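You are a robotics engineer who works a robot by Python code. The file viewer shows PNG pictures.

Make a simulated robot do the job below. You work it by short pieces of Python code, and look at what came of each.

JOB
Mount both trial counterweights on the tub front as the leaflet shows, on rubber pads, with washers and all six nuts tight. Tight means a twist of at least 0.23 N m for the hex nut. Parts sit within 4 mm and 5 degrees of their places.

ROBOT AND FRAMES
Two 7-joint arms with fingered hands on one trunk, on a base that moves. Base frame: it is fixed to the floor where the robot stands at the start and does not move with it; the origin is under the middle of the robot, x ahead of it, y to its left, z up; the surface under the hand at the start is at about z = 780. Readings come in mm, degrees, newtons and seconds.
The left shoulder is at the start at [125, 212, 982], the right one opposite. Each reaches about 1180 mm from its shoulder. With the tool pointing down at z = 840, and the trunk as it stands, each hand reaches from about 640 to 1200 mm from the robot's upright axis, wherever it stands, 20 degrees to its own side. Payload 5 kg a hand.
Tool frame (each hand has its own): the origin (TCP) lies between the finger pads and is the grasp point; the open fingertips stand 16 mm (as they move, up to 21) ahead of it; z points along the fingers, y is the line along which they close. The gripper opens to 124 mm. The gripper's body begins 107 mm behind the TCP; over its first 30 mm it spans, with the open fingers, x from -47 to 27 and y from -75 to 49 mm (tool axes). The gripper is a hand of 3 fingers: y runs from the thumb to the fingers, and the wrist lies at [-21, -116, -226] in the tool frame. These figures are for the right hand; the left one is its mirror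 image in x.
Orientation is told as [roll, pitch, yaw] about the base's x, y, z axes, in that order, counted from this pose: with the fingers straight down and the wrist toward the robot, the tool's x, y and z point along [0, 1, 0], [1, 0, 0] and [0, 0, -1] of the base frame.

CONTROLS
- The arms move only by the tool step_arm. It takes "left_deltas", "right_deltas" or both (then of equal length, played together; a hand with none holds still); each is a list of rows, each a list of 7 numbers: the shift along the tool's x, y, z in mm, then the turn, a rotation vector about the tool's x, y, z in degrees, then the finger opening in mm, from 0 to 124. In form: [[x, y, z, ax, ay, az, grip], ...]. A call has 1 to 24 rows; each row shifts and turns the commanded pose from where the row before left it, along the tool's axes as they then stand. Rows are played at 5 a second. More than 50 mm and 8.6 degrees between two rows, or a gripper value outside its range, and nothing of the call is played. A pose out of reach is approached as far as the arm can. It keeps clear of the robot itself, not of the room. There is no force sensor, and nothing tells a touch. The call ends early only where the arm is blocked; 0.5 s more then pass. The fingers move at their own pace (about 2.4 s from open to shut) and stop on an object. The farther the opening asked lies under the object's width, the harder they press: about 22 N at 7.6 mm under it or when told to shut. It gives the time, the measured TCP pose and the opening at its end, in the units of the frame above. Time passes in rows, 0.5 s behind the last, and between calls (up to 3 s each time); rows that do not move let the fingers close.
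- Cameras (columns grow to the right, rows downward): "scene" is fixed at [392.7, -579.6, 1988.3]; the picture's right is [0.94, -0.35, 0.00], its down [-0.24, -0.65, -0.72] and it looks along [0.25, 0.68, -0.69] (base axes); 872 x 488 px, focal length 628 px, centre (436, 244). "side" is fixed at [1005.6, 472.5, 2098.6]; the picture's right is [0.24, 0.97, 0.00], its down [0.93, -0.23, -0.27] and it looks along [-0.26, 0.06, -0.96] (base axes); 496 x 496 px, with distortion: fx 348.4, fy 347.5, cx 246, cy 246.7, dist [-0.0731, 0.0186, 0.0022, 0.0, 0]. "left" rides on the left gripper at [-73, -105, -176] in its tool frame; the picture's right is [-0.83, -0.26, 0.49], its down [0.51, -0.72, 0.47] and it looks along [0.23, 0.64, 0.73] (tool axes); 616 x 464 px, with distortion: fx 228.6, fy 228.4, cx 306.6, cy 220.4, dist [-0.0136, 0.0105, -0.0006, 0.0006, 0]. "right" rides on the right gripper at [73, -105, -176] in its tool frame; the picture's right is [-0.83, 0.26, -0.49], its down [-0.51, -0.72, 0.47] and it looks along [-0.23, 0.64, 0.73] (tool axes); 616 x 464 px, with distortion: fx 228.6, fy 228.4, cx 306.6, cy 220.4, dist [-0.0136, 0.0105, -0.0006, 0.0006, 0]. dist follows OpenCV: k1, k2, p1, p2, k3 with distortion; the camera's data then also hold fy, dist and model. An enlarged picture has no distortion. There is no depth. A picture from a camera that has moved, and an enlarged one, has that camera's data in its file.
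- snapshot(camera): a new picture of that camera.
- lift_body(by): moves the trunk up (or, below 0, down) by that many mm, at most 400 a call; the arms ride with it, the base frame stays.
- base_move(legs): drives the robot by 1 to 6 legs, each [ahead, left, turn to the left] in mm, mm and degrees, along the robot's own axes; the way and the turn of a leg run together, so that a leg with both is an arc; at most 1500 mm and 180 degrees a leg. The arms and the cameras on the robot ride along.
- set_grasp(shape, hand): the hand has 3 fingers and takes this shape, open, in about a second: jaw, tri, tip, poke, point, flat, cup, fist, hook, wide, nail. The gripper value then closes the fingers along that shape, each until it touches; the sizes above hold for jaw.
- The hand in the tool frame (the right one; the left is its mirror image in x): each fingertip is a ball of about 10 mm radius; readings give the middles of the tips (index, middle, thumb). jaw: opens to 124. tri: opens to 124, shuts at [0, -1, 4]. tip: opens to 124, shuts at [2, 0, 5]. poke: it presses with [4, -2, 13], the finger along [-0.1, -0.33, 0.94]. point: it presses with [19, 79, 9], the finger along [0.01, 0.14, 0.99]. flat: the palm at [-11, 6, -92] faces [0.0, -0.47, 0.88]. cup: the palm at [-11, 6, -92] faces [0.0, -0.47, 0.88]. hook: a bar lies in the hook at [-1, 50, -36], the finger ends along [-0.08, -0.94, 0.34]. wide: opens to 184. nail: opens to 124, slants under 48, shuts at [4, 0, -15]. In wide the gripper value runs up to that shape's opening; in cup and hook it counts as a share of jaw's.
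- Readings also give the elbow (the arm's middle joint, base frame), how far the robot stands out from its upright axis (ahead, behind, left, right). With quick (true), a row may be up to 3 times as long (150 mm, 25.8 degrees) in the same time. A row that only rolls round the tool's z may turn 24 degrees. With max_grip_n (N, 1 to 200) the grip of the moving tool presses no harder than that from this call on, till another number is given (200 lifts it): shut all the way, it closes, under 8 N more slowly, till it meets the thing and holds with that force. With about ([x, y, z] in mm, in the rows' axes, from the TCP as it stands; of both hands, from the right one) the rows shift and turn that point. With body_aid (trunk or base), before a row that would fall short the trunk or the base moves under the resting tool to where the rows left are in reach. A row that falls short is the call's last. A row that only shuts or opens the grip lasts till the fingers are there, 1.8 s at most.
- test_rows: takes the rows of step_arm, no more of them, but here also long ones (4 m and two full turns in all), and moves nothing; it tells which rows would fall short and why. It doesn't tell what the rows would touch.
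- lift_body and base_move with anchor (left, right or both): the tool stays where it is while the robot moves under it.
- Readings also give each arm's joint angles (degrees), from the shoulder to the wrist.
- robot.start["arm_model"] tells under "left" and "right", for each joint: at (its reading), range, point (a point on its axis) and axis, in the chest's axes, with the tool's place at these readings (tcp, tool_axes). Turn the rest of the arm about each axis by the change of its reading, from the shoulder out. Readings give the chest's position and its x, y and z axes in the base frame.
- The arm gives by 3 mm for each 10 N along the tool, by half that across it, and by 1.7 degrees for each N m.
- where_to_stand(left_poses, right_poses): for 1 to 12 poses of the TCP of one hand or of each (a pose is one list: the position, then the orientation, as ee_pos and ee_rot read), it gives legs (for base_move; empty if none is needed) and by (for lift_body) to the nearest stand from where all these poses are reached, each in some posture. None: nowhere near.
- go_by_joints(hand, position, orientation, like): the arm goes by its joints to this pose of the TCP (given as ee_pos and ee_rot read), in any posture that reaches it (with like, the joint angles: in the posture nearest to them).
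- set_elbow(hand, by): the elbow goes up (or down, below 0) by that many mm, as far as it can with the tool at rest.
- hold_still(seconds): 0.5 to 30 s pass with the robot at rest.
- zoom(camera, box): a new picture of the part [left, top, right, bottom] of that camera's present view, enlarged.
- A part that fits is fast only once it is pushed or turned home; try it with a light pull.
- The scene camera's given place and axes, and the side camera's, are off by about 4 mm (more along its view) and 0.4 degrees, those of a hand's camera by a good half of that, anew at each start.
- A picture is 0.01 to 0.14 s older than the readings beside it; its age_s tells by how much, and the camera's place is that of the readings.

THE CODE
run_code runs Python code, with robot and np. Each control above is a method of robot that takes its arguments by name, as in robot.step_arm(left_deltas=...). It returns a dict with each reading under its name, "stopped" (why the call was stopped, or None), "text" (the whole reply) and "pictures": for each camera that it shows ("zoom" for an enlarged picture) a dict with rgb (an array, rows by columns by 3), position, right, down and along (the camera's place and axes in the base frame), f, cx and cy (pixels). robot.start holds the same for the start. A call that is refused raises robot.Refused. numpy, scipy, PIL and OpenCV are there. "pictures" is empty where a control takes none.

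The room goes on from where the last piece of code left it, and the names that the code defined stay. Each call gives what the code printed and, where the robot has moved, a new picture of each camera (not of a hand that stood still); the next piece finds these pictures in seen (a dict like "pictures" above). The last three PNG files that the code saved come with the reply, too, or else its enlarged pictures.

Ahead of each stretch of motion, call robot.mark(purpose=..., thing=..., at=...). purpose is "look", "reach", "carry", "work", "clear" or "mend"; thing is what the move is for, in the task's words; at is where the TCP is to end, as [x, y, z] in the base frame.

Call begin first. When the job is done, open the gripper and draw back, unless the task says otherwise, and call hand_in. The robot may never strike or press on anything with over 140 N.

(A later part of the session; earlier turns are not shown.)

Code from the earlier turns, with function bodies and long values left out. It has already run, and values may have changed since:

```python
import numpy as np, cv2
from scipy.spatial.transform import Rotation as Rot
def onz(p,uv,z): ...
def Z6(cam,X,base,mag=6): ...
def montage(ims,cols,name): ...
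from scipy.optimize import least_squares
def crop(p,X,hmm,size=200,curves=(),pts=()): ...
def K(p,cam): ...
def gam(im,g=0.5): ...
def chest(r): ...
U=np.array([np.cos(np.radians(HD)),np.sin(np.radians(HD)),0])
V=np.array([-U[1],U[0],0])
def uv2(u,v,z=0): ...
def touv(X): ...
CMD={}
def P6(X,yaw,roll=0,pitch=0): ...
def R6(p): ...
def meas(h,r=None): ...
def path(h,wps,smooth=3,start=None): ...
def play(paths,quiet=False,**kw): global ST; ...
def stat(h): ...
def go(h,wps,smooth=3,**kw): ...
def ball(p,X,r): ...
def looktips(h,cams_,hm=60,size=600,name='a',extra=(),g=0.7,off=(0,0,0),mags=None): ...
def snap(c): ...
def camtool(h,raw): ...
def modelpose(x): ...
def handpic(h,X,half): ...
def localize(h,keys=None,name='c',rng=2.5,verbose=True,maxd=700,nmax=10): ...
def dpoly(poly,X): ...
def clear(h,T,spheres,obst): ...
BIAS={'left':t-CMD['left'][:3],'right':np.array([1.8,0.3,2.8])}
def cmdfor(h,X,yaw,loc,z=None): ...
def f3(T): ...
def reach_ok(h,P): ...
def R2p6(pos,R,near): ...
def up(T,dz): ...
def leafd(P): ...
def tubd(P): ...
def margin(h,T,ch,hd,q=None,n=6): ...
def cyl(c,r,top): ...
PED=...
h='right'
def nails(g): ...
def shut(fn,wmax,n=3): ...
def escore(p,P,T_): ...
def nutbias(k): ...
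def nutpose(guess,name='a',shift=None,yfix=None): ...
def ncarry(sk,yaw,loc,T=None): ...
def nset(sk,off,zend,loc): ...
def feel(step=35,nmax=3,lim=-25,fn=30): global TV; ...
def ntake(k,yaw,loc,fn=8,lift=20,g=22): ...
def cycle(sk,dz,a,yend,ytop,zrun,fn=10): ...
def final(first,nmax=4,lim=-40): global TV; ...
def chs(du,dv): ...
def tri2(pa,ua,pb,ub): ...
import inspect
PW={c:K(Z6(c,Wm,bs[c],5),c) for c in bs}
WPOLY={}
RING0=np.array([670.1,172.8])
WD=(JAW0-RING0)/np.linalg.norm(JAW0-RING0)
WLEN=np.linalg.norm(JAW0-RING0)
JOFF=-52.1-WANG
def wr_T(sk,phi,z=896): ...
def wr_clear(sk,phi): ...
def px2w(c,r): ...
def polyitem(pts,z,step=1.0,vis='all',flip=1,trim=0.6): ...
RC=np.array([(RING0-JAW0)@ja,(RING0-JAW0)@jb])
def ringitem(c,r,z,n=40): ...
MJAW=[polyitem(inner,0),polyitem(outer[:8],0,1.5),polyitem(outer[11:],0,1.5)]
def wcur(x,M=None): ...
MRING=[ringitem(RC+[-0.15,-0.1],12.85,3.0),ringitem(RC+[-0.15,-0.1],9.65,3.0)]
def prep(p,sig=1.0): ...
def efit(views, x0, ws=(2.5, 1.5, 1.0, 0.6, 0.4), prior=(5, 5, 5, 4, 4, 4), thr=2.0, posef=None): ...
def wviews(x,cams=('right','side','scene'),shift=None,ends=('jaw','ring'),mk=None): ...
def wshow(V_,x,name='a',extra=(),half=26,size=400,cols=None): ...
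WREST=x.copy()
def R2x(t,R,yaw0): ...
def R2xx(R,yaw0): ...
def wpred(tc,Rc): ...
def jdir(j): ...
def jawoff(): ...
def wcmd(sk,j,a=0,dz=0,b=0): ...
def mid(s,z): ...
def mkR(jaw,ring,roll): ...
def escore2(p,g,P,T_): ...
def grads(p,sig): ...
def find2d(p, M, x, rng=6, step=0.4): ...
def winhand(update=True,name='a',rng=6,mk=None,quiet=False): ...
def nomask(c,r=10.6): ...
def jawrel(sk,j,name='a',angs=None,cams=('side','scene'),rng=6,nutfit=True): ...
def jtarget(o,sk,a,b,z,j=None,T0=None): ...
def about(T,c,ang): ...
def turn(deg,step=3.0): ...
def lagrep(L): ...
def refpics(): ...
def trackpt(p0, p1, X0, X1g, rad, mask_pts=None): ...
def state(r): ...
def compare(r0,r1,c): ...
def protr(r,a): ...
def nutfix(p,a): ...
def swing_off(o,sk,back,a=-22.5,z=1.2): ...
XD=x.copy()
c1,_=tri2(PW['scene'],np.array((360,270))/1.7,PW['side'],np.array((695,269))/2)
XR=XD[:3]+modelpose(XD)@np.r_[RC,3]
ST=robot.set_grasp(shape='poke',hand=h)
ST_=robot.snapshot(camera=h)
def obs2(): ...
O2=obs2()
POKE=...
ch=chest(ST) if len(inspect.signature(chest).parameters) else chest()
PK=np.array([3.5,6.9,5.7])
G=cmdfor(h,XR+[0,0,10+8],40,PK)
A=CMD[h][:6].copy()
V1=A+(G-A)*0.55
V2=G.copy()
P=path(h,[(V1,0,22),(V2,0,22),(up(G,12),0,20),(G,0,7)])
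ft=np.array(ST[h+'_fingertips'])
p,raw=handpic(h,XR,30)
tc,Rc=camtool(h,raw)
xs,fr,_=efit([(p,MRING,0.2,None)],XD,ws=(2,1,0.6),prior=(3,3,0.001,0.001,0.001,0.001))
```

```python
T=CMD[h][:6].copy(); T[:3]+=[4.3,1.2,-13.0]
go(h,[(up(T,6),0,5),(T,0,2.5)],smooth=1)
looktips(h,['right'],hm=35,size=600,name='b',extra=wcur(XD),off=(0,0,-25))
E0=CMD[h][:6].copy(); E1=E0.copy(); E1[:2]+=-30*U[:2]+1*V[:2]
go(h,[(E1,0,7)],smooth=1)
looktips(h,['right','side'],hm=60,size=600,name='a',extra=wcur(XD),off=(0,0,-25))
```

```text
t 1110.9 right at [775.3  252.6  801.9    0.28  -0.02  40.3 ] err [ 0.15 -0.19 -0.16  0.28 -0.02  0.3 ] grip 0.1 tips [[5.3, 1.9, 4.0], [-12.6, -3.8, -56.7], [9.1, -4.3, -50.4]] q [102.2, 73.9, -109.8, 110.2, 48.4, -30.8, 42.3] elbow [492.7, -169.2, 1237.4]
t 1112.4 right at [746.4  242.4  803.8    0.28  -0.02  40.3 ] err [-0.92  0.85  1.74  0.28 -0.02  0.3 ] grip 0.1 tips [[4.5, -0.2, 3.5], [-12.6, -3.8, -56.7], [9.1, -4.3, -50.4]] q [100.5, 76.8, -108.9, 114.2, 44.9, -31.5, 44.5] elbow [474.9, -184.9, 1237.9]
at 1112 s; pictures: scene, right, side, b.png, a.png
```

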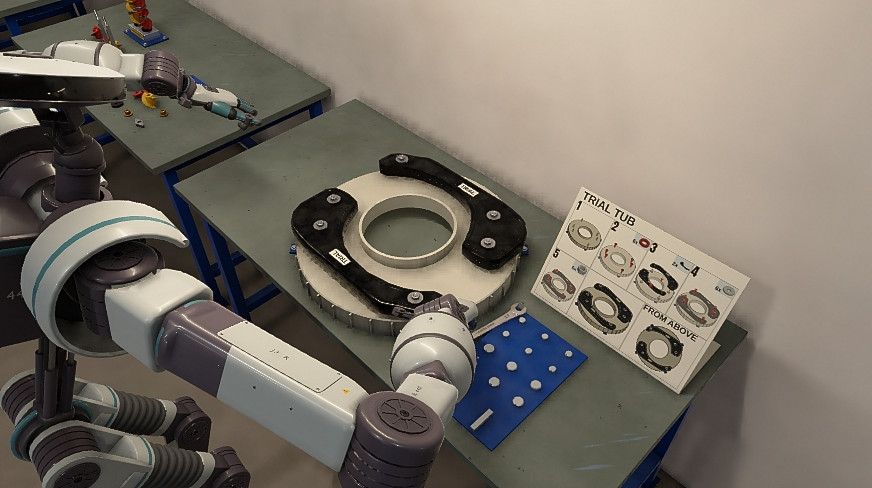

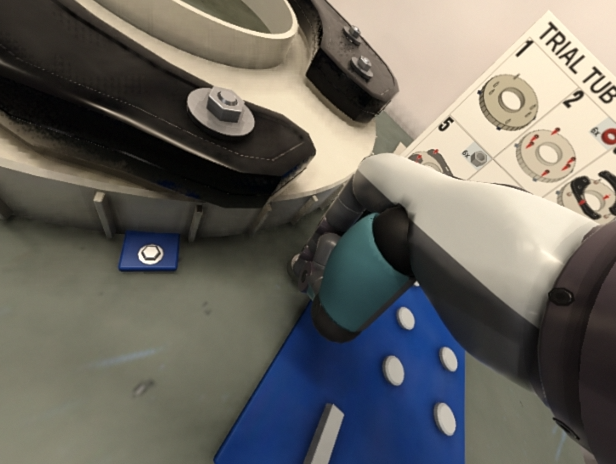

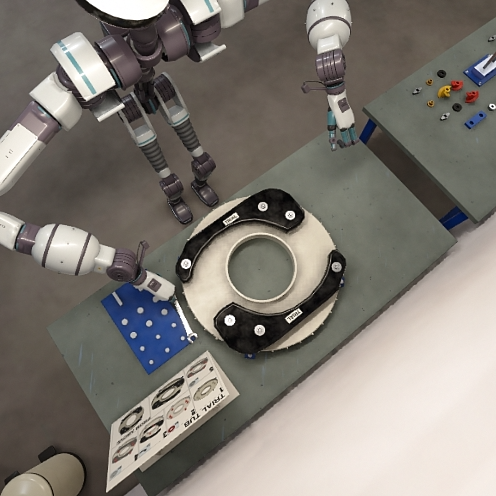

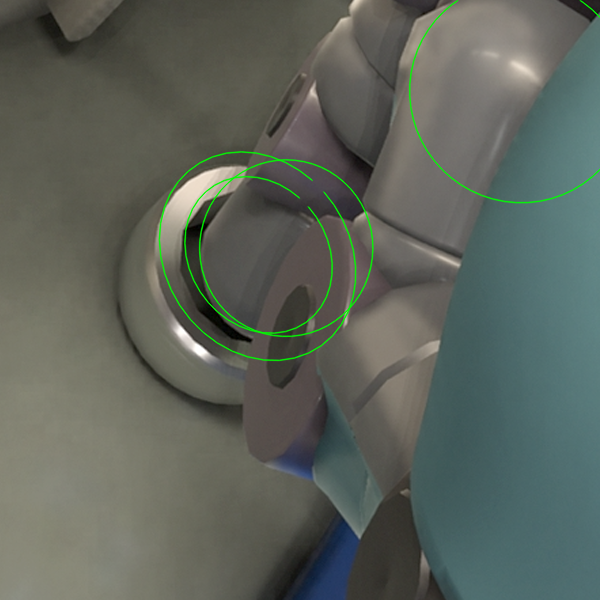

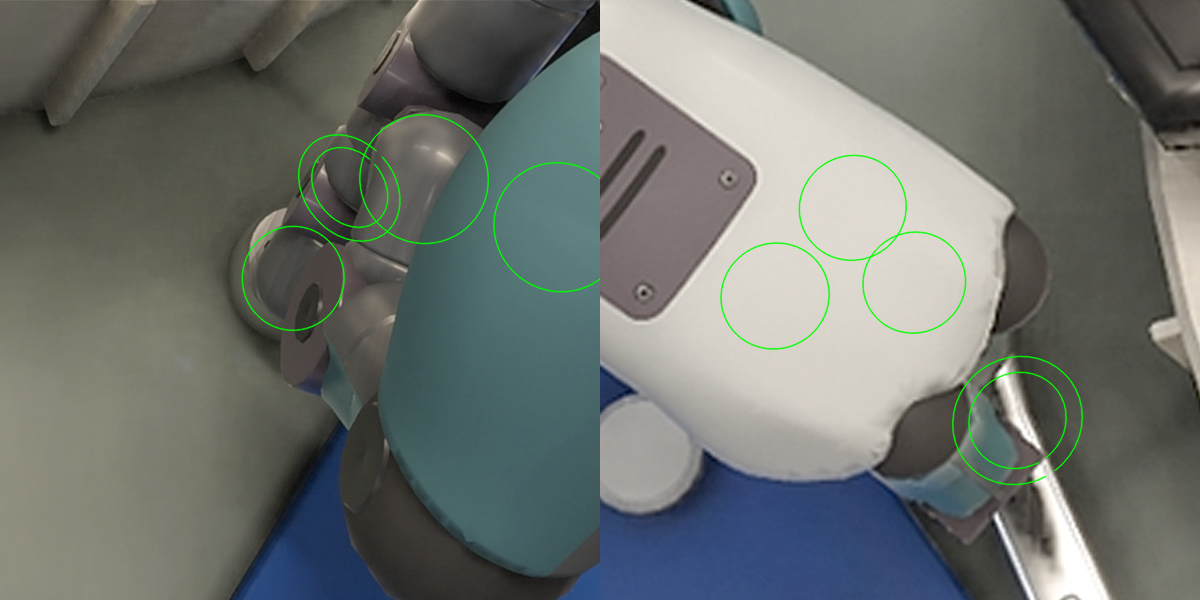

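```python
E0=CMD[h][:6].copy()
def sh(du,dv,dz=0,dy=0):
    Q=E0.copy(); Q[:2]+=du*U[:2]+dv*V[:2]; Q[2]+=dz; Q[5]+=dy; return Q
robot.mark(purpose='mend',thing='wrench',at=f3(sh(-158,-1)))
P=path(h,[(sh(-70,8,-0.8,4),0,10),(sh(-120,5,-0.8,8),0,10),(sh(-150,0,-0.8,10),0,8),(sh(-158,-1,-0.8,10),0,4)]); print(len(P),min(clear(h,q[:6],POKE,O2)[0] for q in P)); reach_ok(h,P); play({h:P})
T=CMD[h][:6].copy(); T2=up(T,45); T2[:2]+=12*U[:2]; T2[5]+=8
go(h,[(up(T,8),0,5),(T2,0,16)],smooth=1)
bs={c:K(snap(c),c) for c in('scene','side','right')}
Xm=uv2(720,-80,786)
montage([gam(crop(K(Z6(c,Xm,bs[c],m),c),Xm,130,600)[0],0.8) for c,m in(('scene',3.5),('side',5),('right',1.3))],3,'a')
```

```text
24 22.4
t 1117.2 right at [601.9  178.2  802.6    0.18  -0.41  50.1 ] err [-1.37  1.58  1.34  0.18 -0.41  0.1 ] grip 0.1 tips [[4.5, -0.2, 3.5], [-12.6, -3.8, -56.7], [9.1, -5.8, -48.9]] q [92.6, 92.3, -109.2, 129.1, 38.4, -25.4, 35.8] elbow [366.3, -251.4, 1263.3]
t 1118.7 right at [613.8  183.5  846.8    0.2   -0.24  57.9 ] err [-0.44  2.02  0.54  0.2  -0.24 -0.1 ] grip 0.1 tips [[4.6, 0.8, 3.4], [-12.6, -3.8, -56.7], [8.8, -4.9, -49.6]] q [92.9, 94.0, -102.1, 129.1, 63.1, -27.4, 8.8] elbow [355.6, -262.0, 1270.9]
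at 1119 s; pictures: scene, right, side, a.png
```

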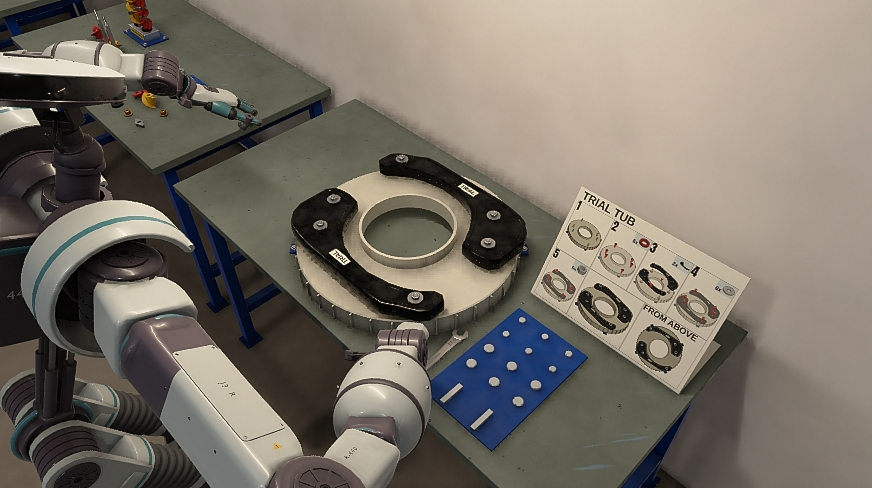

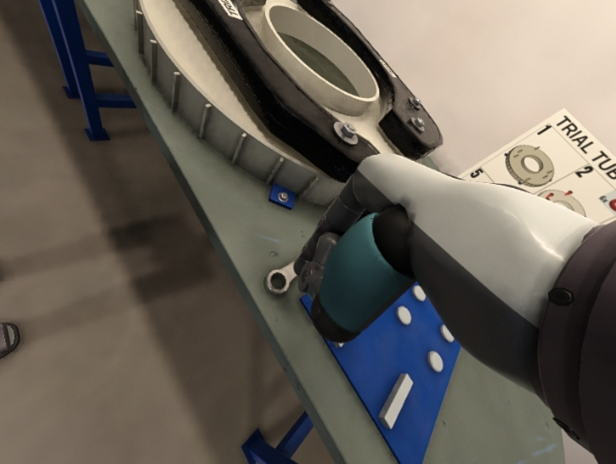

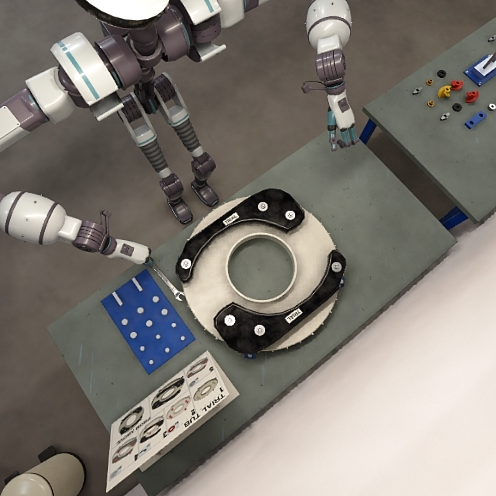

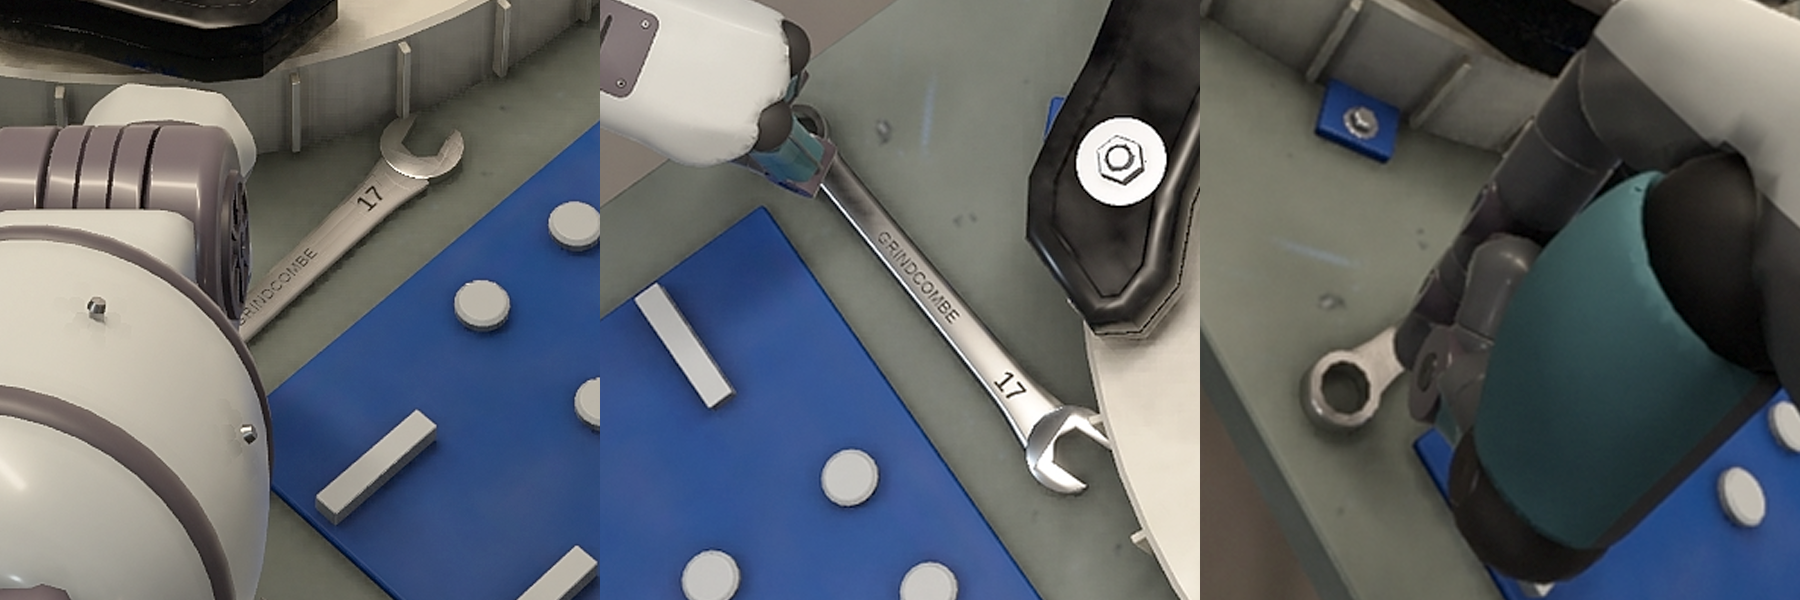

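```python
Xring=np.array(onz(bs['right'],np.array([277,281.]),792)).reshape(-1); Xj=np.array(onz(bs['side'],np.array([180.5,297.5]),787)).reshape(-1); print(Xring,Xj,np.linalg.norm(Xring-Xj))
ax=np.degrees(np.arctan2(*(Xj-Xring)[1::-1])); x0=np.r_[Xring[:2]+WLEN*jdir(ax)[:2],787,0,0,ax+JOFF]
V_,raw=wviews(x0,cams=('side','scene','right')); t,R,d=localize(h,name=None)
for v in V_:
    if v[0]['cam']=='right': v[0]['position']=v[0]['position']+d
V_=[v for v in V_ if (v[0]['cam']=='right')==(v[1] is MRING)]
x,fr,info=efit(V_,x0,ws=(5,4,3,2,1.2,0.8,0.5),prior=(8,8,2,1,1,4)); XD=x.copy(); XR=x[:3]+modelpose(x)@np.r_[RC,3]; print(x,fr,info,'ring top',XR,touv(XR),touv(XD))
wshow(V_,x,cols=3)
WA=XD[5]-JOFF
for s_ in(80,90,98):
    Xg=XR+(XD[:3]-XR)*s_/WLEN
    for dy in(0,10,20):
        T=P6(np.r_[Xg[:2],781],WA+90+dy); print(s_,dy,touv(Xg).round(0),clear(h,T,nails(26),O2))
```

```text
[606.65 186.9  792.  ] [777.26 277.41 787.  ] 193.19589338978085
localize right shift [-1.34  1.02 -0.4 ] +- [0.46 0.41 0.24] {'uF': 0.8, 'sE': 0.4, 'uE': 1.3, 'uD': 0.5} tool [612.94 184.48 846.52] -cmd [-1.3   3.    0.26]
[773.18 278.64 786.24   0.39   0.66  42.79] 0.8566176470588235 [(93, 96), (88, 96), (80, 80)] ring top [607.61 188.28 790.54] [631.79 -74.03] [819.77 -58.49]
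80 0 [712. -67.] (np.float64(10.0), 'near', (-20, np.float64(44.0), -100))
80 10 [712. -67.] (np.float64(14.2), 'near', (-20, np.float64(44.0), -100))
80 20 [712. -67.] (np.float64(20.8), 'near', (-20, np.float64(44.0), -100))
90 0 [721. -67.] (np.float64(3.0), 'near', (-20, np.float64(44.0), -100))
90 10 [721. -67.] (np.float64(6.6), 'near', (-20, np.float64(44.0), -100))
90 20 [721. -67.] (np.float64(12.1), 'near', (-20, np.float64(44.0), -100))
98 0 [729. -66.] (np.float64(-2.6), 'near', (-20, np.float64(44.0), -100))
98 10 [729. -66.] (np.float64(1.0), 'near', (-20, np.float64(44.0), -100))
98 20 [729. -66.] (np.float64(5.8), 'near', (-20, np.float64(44.0), -100))
at 1119 s; pictures: a.png
```

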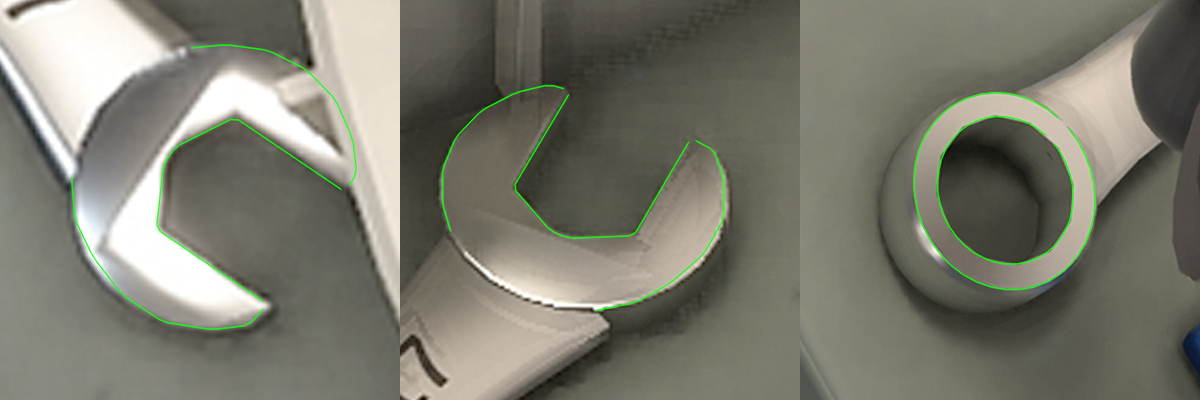

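```python
SN=95.; Xg=XR+(XD[:3]-XR)*SN/WLEN; yw=WA+90
def leanpose(X,yw,lean,loc):
    R0=R6(P6([0,0,0],yw)); best=None
    for s in(1,-1):
        R=Rot.from_rotvec(s*np.radians(lean)*R0[:,0]).as_matrix()@R0
        if (R@[0,0,-100.])@R0[:,1]<0: best=R
    return R2p6(np.array(X)-best@np.array(loc,float),best,yw)
GN=leanpose(np.r_[Xg[:2],780.0],yw,7,[4,-1,-4]); print(GN,clear(h,GN,nails(28),O2))
robot.mark(purpose='mend',thing='wrench',at=f3(GN))
ST=robot.set_grasp(shape='nail',hand=h); CMD[h][6]=124; stat(h)
BIAS[h]=np.array([-0.8,2.0,0.5]); G=GN.copy(); G[:3]-=BIAS[h]
A=CMD[h][:6].copy(); V1=A+(G-A)*0.6; V1[2]=846; V1[:2]+=-18*V[:2]; H1=up(G,24); H1[:2]-=2*V[:2]
P=path(h,[(V1,50,14),(up(H1,14),28,12),(H1,28,6)]); print(len(P),min((clear(h,q[:6],nails(q[6]),O2) for q in P),key=lambda c:c[0])); reach_ok(h,P); play({h:P})
t,R,d=localize(h,name=None)
looktips(h,['right','side','scene'],hm=60,size=600,name='a',extra=wcur(XD),off=(0,0,-10))
```

```text
[693.79 237.   776.15   6.15   3.35 118.61] (np.float64(4.0), 'near', (-18, np.float64(46.6), -75))
t 1119.6 right at [613.8  183.4  846.8    0.29  -0.3   57.8 ] err [-0.44  1.92  0.54  0.29 -0.3  -0.2 ] grip 119.9 tips [[1.7, 68.9, 4.6], [-12.6, -3.8, -56.7], [0.8, -67.5, 3.6]] q [92.9, 94.0, -102.1, 129.1, 63.1, -27.3, 8.9] elbow [355.6, -262.0, 1270.9]
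16 (np.float64(7.2), 'near', (-18, np.float64(46.6), -75))
t 1122.9 right at [695.6  232.3  800.2    6.18   3.5  118.71] err [ 0.2  -0.87  0.55  0.03  0.15  0.09] grip 29.0 tips [[4.0, 23.6, -14.3], [-12.9, -3.7, -56.4], [3.0, -24.4, -17.5]] q [96.2, 71.5, -102.0, 95.9, 131.9, -56.4, -96.1] elbow [504.1, -156.1, 1216.6]
localize right shift [0. 0. 0.] +- [0.8 0.8 0.8] {} tool [694.46 232.98 798.45] -cmd [-0.95 -0.19 -1.2 ]
at 1123 s; pictures: scene, right, side, a.png
```

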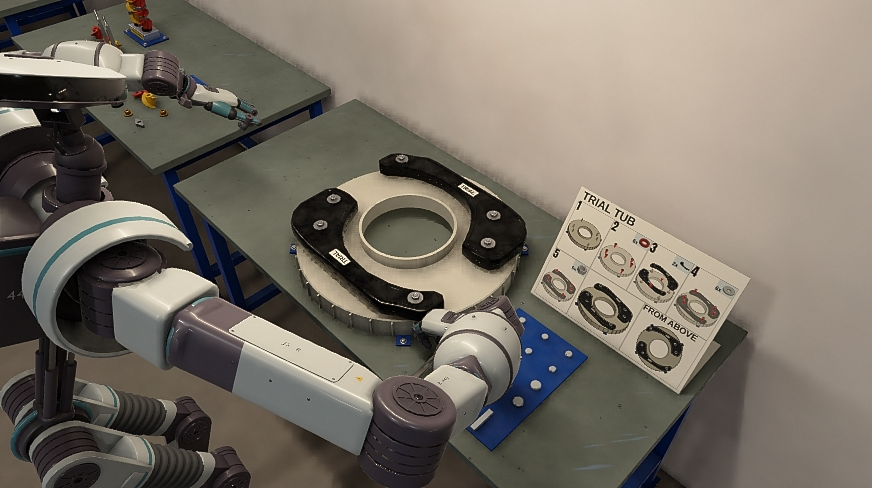

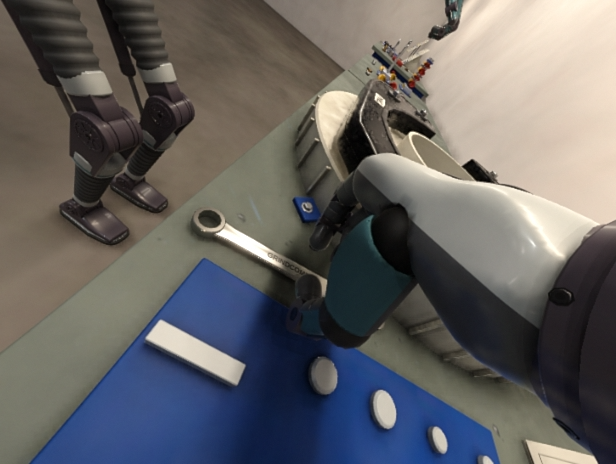

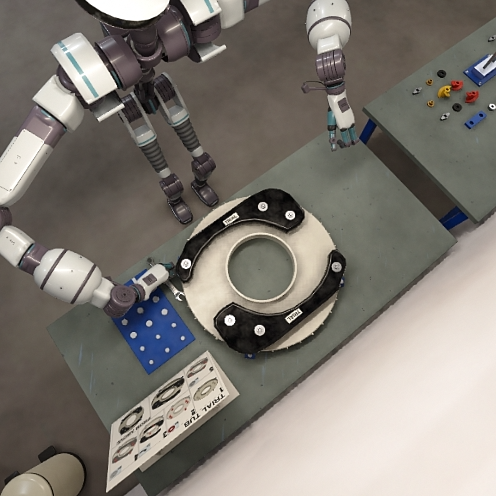

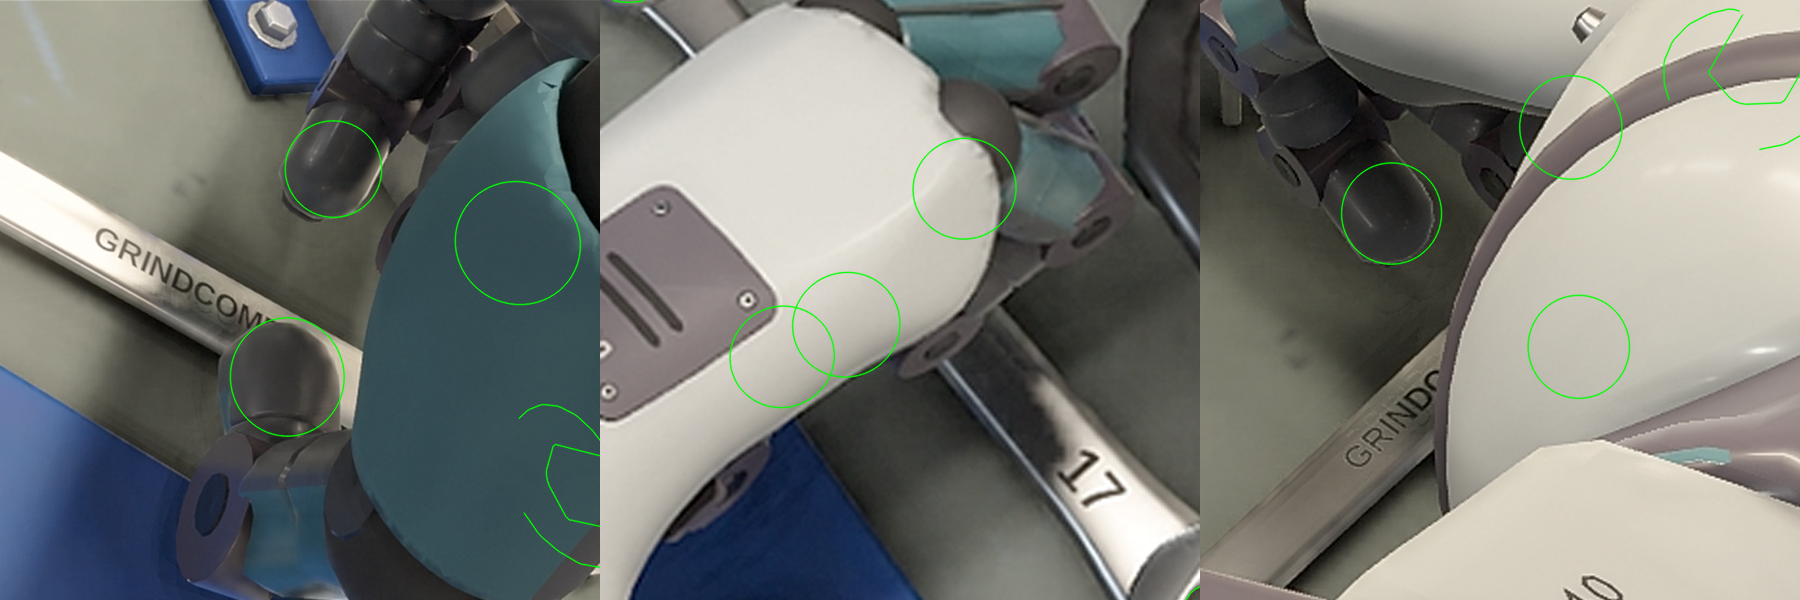

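```python
m=meas(h); Rm=R6(m); S=[(m[:3]+Rm@np.array(s[:3],float),s[3]) for s in nails(28)]
ims=[]
for c,mg,X,hm in(('side',6,m[:3]+Rm@[0,30,-60],70),('right',2.2,m[:3]+Rm@[0,-45,-25],45),('scene',6,m[:3]+Rm@[0,40,-60],70)):
    p=K(Z6(c,X,K(snap(c),c),mg),c); cv=[ball(p,X_,r) for X_,r in S]+[np.c_[WPOLY['near'],np.full(len(WPOLY['near']),z)] for z in(887,860)]
    ims.append(gam(crop(p,X,hm,650,cv)[0],0.6))
montage(ims,3,'a')
```

```text
at 1123 s; pictures: a.png
```

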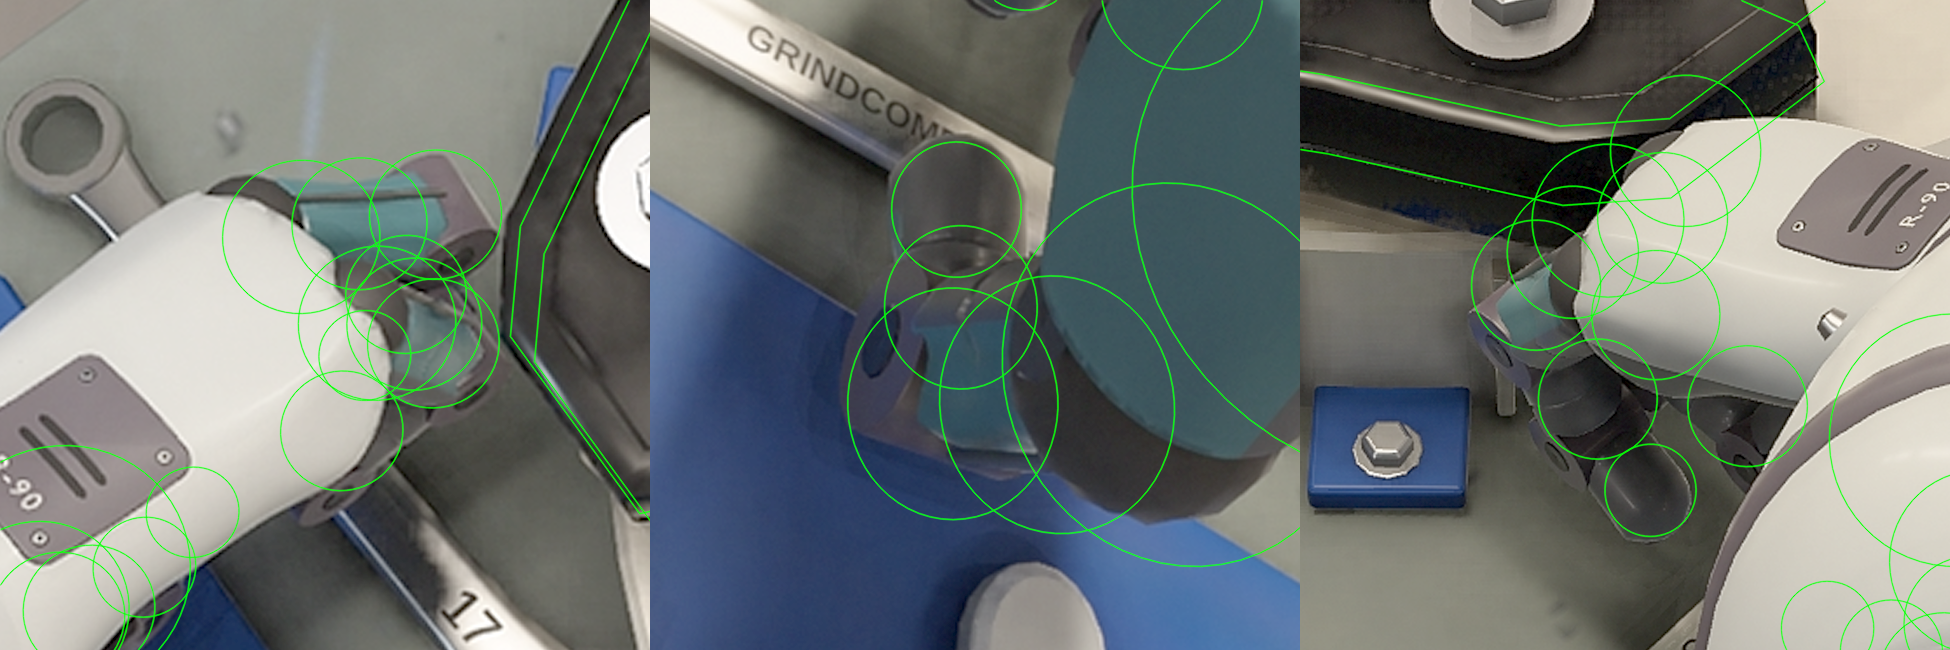

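```python
p,raw=handpic(h,XR,25); tc,Rc=camtool(h,raw)
xs,fr,_=efit([(p,MRING,0.2,None)],XD,ws=(3,2,1,0.6),prior=(3,3,0.001,0.001,0.001,0.001)); print('ring seen off',(xs-XD)[:3],fr,tc-(xs-XD)[:3]-CMD[h][:3])
SN=93.; Xg=XR+(XD[:3]-XR)*SN/WLEN
GN=leanpose(np.r_[Xg[:2],780.0],yw,3,[3.5,3.6,-4]); print(GN,clear(h,GN,nails(28),O2))
b_=tc-(xs-XD)[:3]-CMD[h][:3]; BIAS[h]=np.r_[0.5*(b_[:2]+[0.0,0.0]),0.0]; G=GN.copy(); G[:3]-=BIAS[h]
go(h,[(up(G,12),28,7),(up(G,4),28,5),(G,28,2)],smooth=1)
p,raw=handpic(h,XR,25); tc,Rc=camtool(h,raw); print(tc-CMD[h][:3])
Xh=[np.array([XR+(XD[:3]-XR)*s/WLEN+7.5*sg*jdir(yw)-[0,0,3*(1-s/WLEN)] for s in(40,140)]) for sg in(1,-1)]
looktips(h,['right','scene'],hm=45,size=700,name='a',extra=Xh,off=(0,0,-10),g=0.55)
```

```text
ring seen off [ 1.37 -0.93 -0.  ] 0.6 [-2.31  0.74 -1.2 ]
[693.93 231.53 775.82   2.63   1.44 118.61] (np.float64(4.2), 'near', (-20, np.float64(44.6), -100))
t 1124.3 right at [695.5  233.3  779.2    2.61   0.85 118.59] err [ 0.42  2.14  3.38 -0.02 -0.58 -0.02] grip 28.9 tips [[4.0, 23.6, -14.3], [-13.5, -4.5, -57.1], [3.0, -24.4, -17.5]] q [95.8, 70.6, -102.9, 96.7, 126.5, -53.6, -92.9] elbow [508.9, -151.9, 1213.4]
[-0.29  0.57  3.66]
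at 1124 s; pictures: scene, right, side, a.png
```

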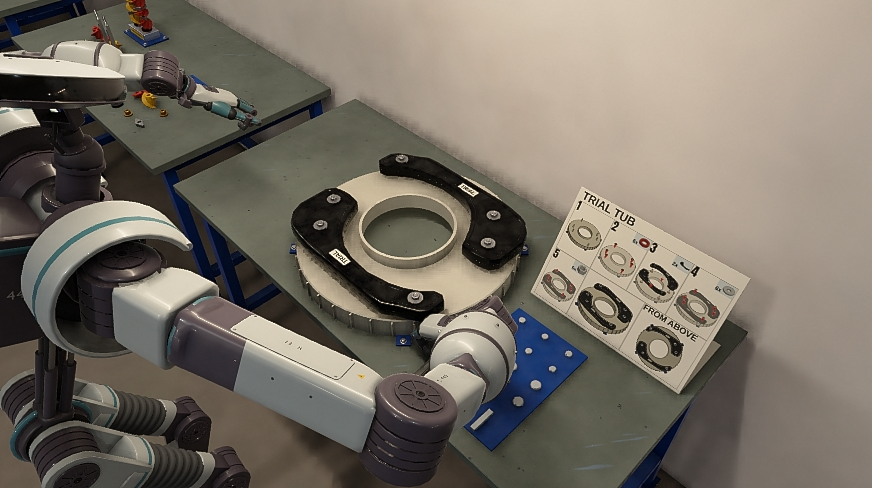

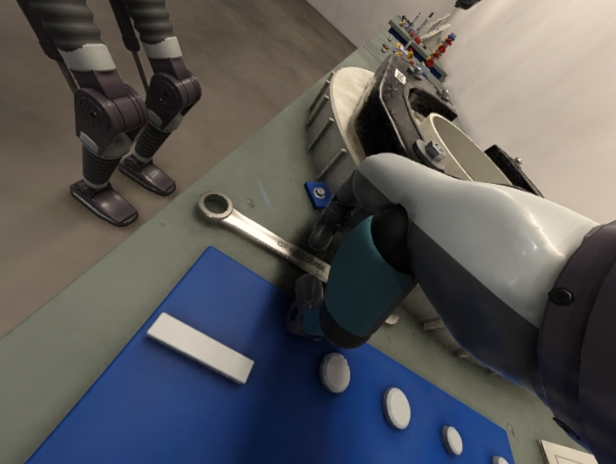

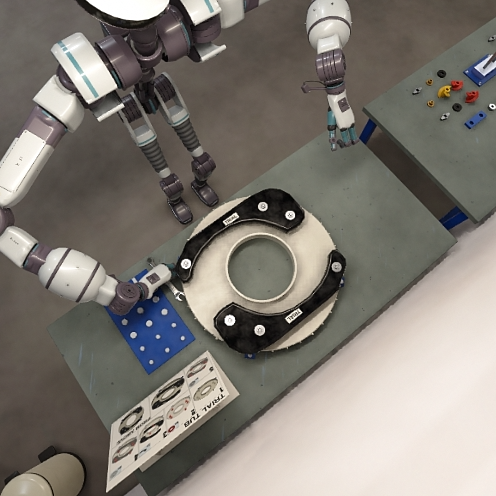

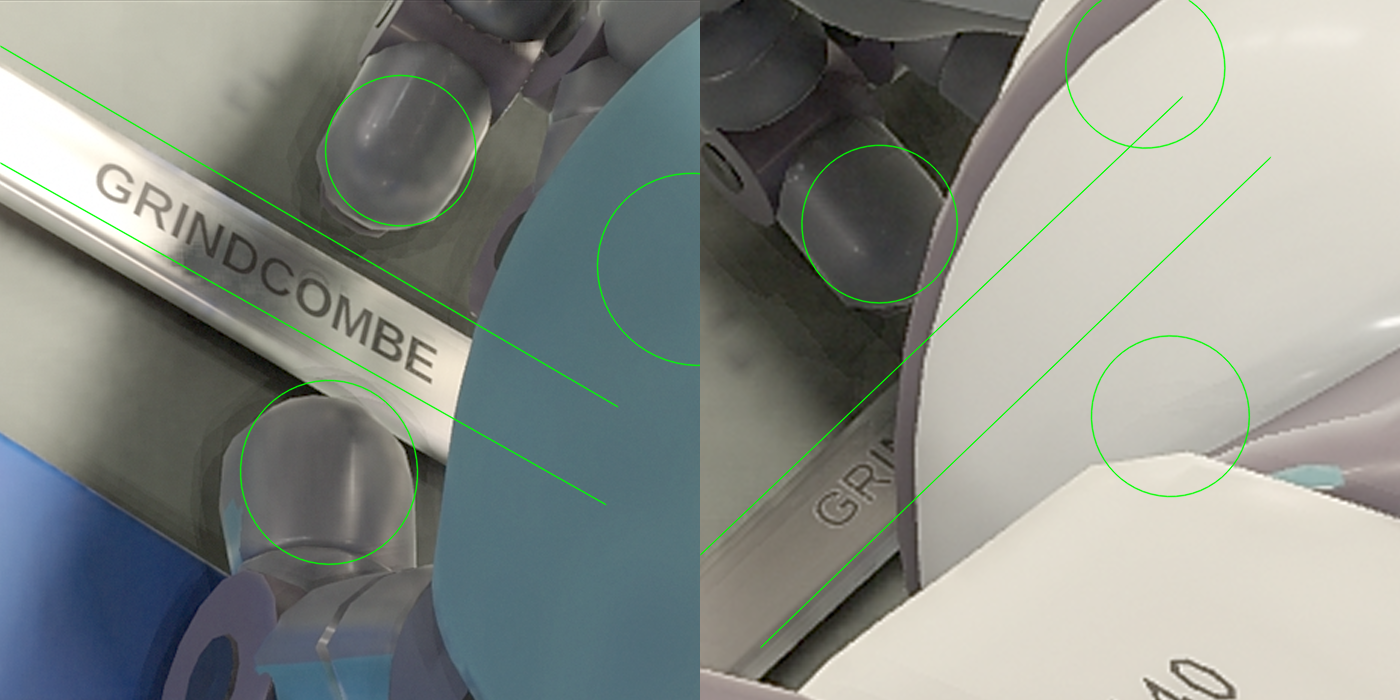

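```python
w=shut(8,14,n=2); stat(h)
looktips(h,['right','scene'],hm=45,size=700,name='a',extra=Xh,off=(0,0,-10),g=0.55)
```

```text
width 12.5 [[4.8, 15.5, -15.6], [-12.7, -4.3, -66.3], [2.9, -16.2, -16.9]]
t 1126.4 right at [695.7  231.5  777.5    2.91   1.14 118.79] err [ 0.62  0.34  1.68  0.28 -0.29  0.18] grip 12.5 tips [[4.8, 15.5, -15.6], [-12.7, -4.3, -66.3], [2.9, -16.2, -16.9]] q [95.6, 70.5, -102.9, 96.5, 126.6, -53.5, -93.2] elbow [511.8, -150.8, 1213.0]
at 1126 s; pictures: scene, right, side, a.png
```

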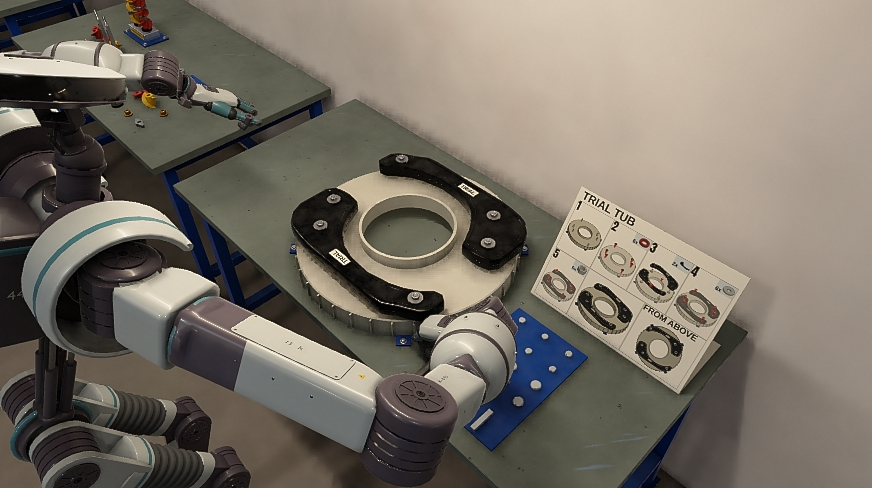

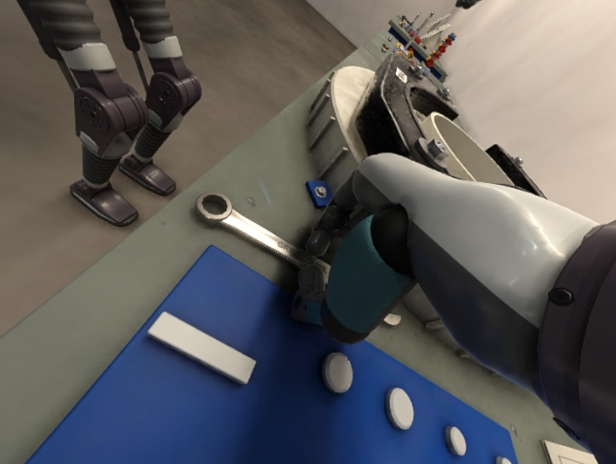

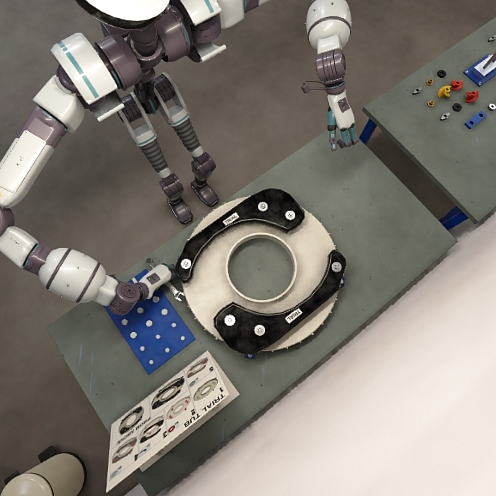

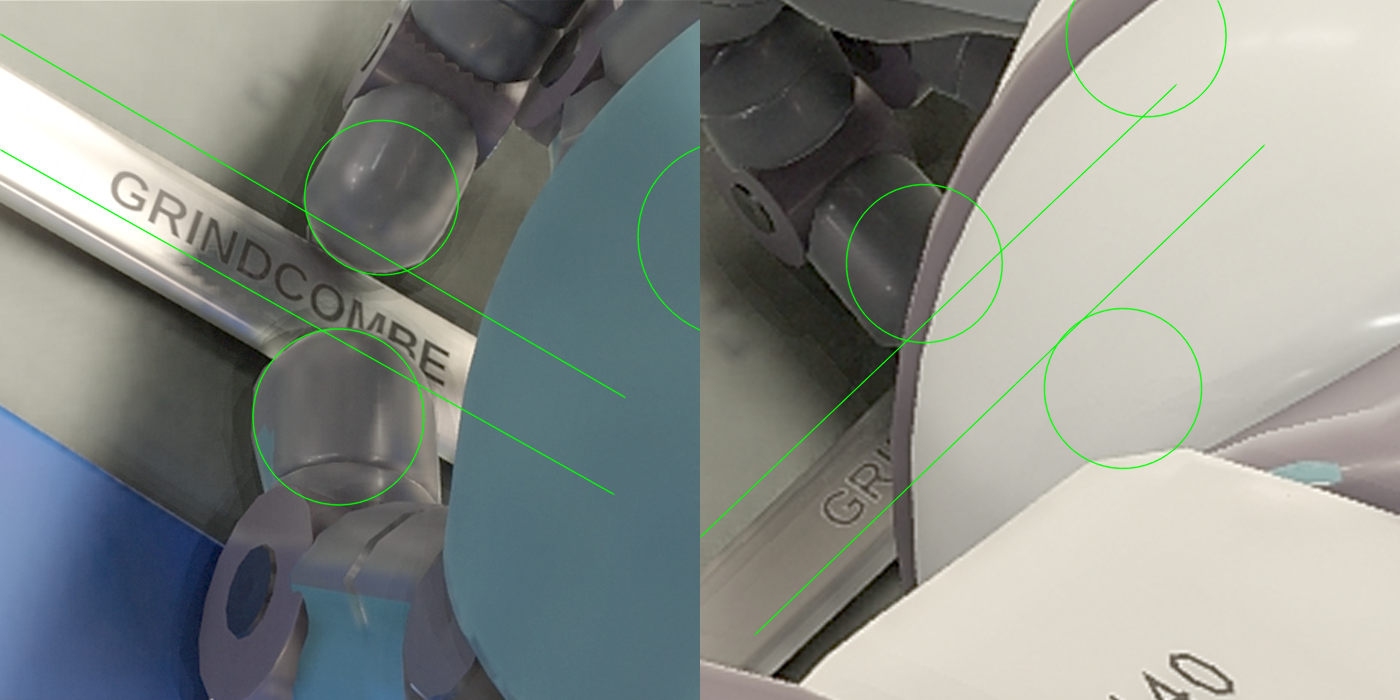

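```python
G=CMD[h][:6].copy(); T=up(G,12); T[:2]-=2*V[:2]
go(h,[(up(G,4),0,2),(T,0,4)],smooth=1,max_grip_n=12)
def wfixed(x0,rng=10,name='a',cams=('side','scene','right'),pick=None):
    V_,raw=wviews(x0,cams=cams); tg=[]; R0=modelpose(x0); keep=[]
    for v in V_:
        p,M=v[0],v[1]; loc=np.zeros(3) if M is MJAW else np.r_[RC,3]
        D,s=find2d(p,M,x0,rng,0.5); X=x0[:3]+R0@loc+D; r=X-p['position']; print('  ',p['cam'],'jaw' if M is MJAW else 'ring',round(s,2),D.round(1))
        if s>0.62: tg.append((loc,X,r/np.linalg.norm(r))); keep.append(v)
    x1=least_squares(lambda y:np.concatenate([np.cross(y[:3]+modelpose(y)@l-X,r)/0.5 for l,X,r in tg]+[(y-x0)/[10,10,10,5,5,10]]),x0,loss='soft_l1').x
    x,fr,info=efit(keep,x1,ws=(1.5,1,0.7,0.5),prior=(2,2,2,2,2,2)); tc,Rc=camtool(h,raw); rg=x[:3]+modelpose(x)@np.r_[RC,3]
    print('wrench',x.round(2),'ring',rg.round(2),'fit %.2f'%fr,'in tool jaw',(Rc.T@(x[:3]-tc)).round(1),'ring',(Rc.T@(rg-tc)).round(1))
    if name: wshow(V_,x,name,cols=3)
    return x,tc,Rc
x,tc,Rc=wfixed(XD+[0,-3,6,0,0,0])
```

```text
t 1127.9 right at [696.6  230.6  787.8    2.9    1.36 118.69] err [ 0.71  1.27 -0.02  0.27 -0.08  0.08] grip 10.5 tips [[4.9, 15.8, -14.0], [-13.1, -3.2, -71.4], [2.6, -16.4, -15.4]] q [95.9, 70.9, -103.1, 96.7, 126.9, -54.2, -93.1] elbow [506.1, -154.2, 1223.0]
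   side jaw 0.89 [-0.3  0.4  0. ]
   side ring 0.84 [ 1.6 -6.2  0.9]
   scene jaw 0.16 [-4.1 -6.8 -6.2]
   scene ring 0.56 [-0.5 -1.6 -1.1]
   right jaw 0.28 [2.4 0.3 1.6]
   right ring 0.81 [ 1.2 -2.1 -1.8]
wrench [773.59 276.54 796.52   1.11   0.65  44.64] ring [611.02 180.85 799.5 ] fit 0.90 in tool jaw [-91.5   4.2  -8.3] ring [ 97.   -1.3 -12.4]
at 1128 s; pictures: scene, right, side, a.png
```

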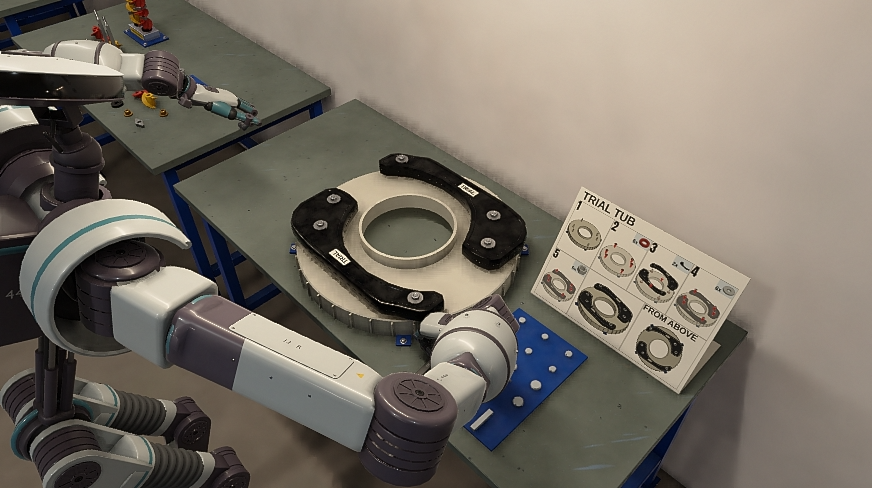

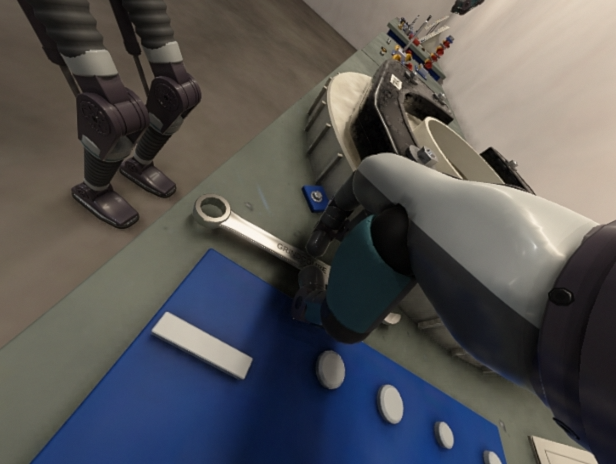

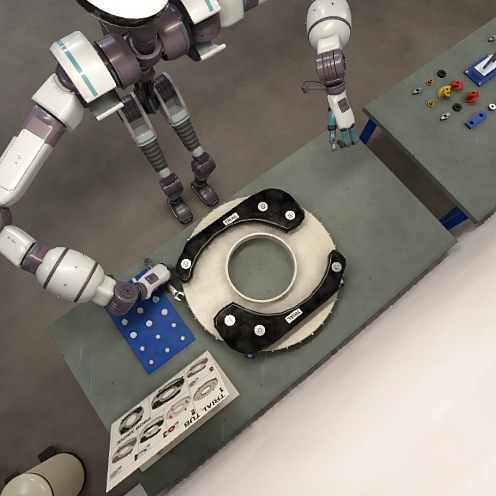

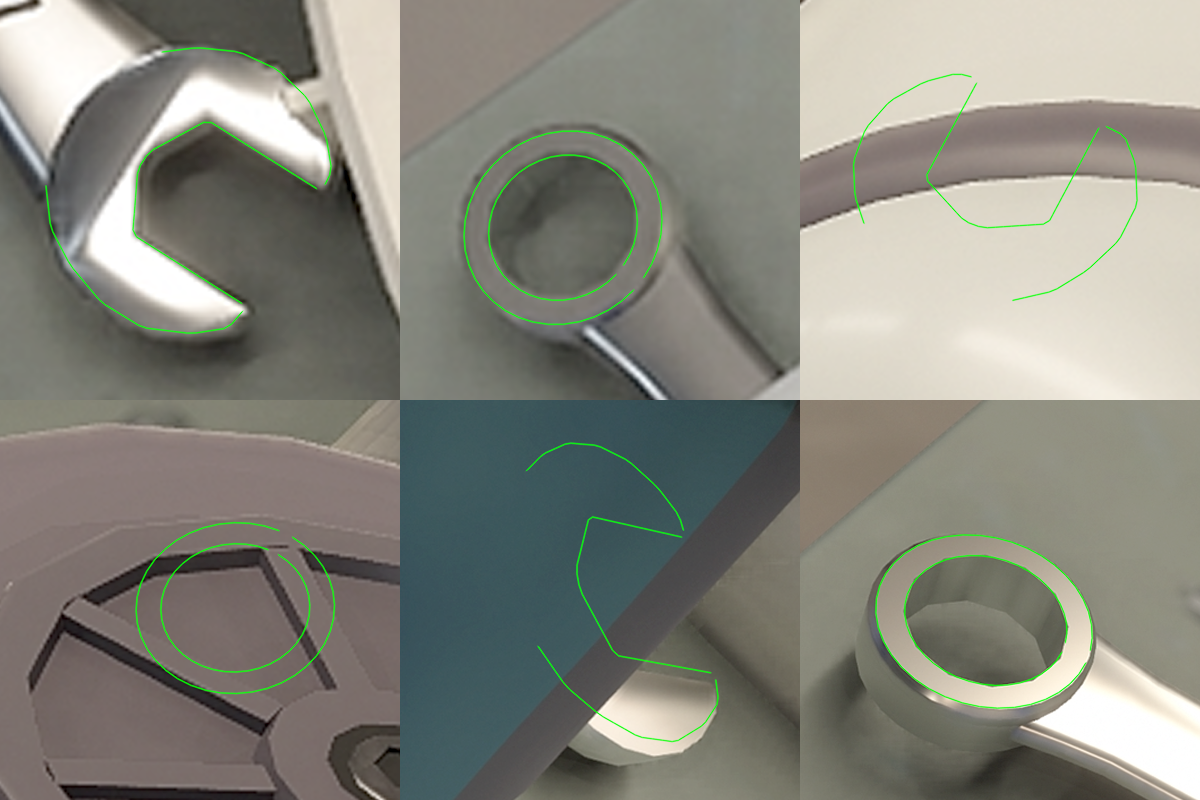

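```python
WH=dict(t=np.array([-91.5,4.2,-5.5]),R=mkR(np.array([-91.5,4.2,-5.5]),[97,-1.3,-12.4],0))
Xp=np.r_[RING0+SN*WD,800.4]; BIAS[h]=np.array([0.3,0.6,0.8])
GP_=cmdfor(h,Xp,22.0,[4,1.4,-8.0]); print(GP_)
robot.mark(purpose='mend',thing='wrench',at=f3(GP_))
A=CMD[h][:6].copy(); V1=A.copy(); V1[:2]-=12*V[:2]; V1[2]=806; V1[5]-=4
V2=A+(GP_-A)*0.45; V2[2]=812; V3=up(GP_,18); V3[5]+=6; V3[:2]+=[-1,8]
P=path(h,[(V1,0,6),(V2,0,10),(V3,0,10),(up(GP_,10),0,5)]); print(len(P),min((clear(h,q[:6],nails(14),O2) for q in P),key=lambda c:c[0])); reach_ok(h,P); play({h:P})
raw=snap(h); tc,Rc=camtool(h,raw); x,tc,Rc=wfixed(wpred(tc,Rc)); print(x-WREST)
```

```text
[707.42  82.83 791.6    0.     0.    22.  ]
24 (np.float64(8.9), 'near', (-20, np.float64(40.4), -100))
t 1132.8 right at [706.4   83.8  802.     0.17  -0.15  22.1 ] err [-1.02  0.97  0.4   0.17 -0.15  0.1 ] grip 10.4 tips [[4.9, 15.8, -14.0], [-13.1, -3.2, -71.4], [2.6, -16.4, -15.4]] q [94.5, 93.5, -107.3, 119.3, 33.8, -31.0, 59.5] elbow [361.7, -259.9, 1268.9]
   side jaw 0.93 [ 0.2  0.4 -0.2]
   side ring 0.9 [-2.4  0.6  0.5]
   scene jaw 0.97 [0.7 0.1 0.2]
   scene ring 0.59 [-5.6  0.7 -0.8]
   right jaw 0.24 [-0.  0.  0.]
   right ring 0.98 [0.3 0.2 0.3]
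wrench [745.8    1.12 806.13   2.     1.82 -51.1 ] ring [667.12 172.22 817.62] fit 0.75 in tool jaw [-91.3   5.3  -5.1] ring [ 96.8  -3.3 -16.2]
[-0.04  1.2   5.49  2.48  1.7   0.93]
at 1133 s; pictures: scene, right, side, a.png
```

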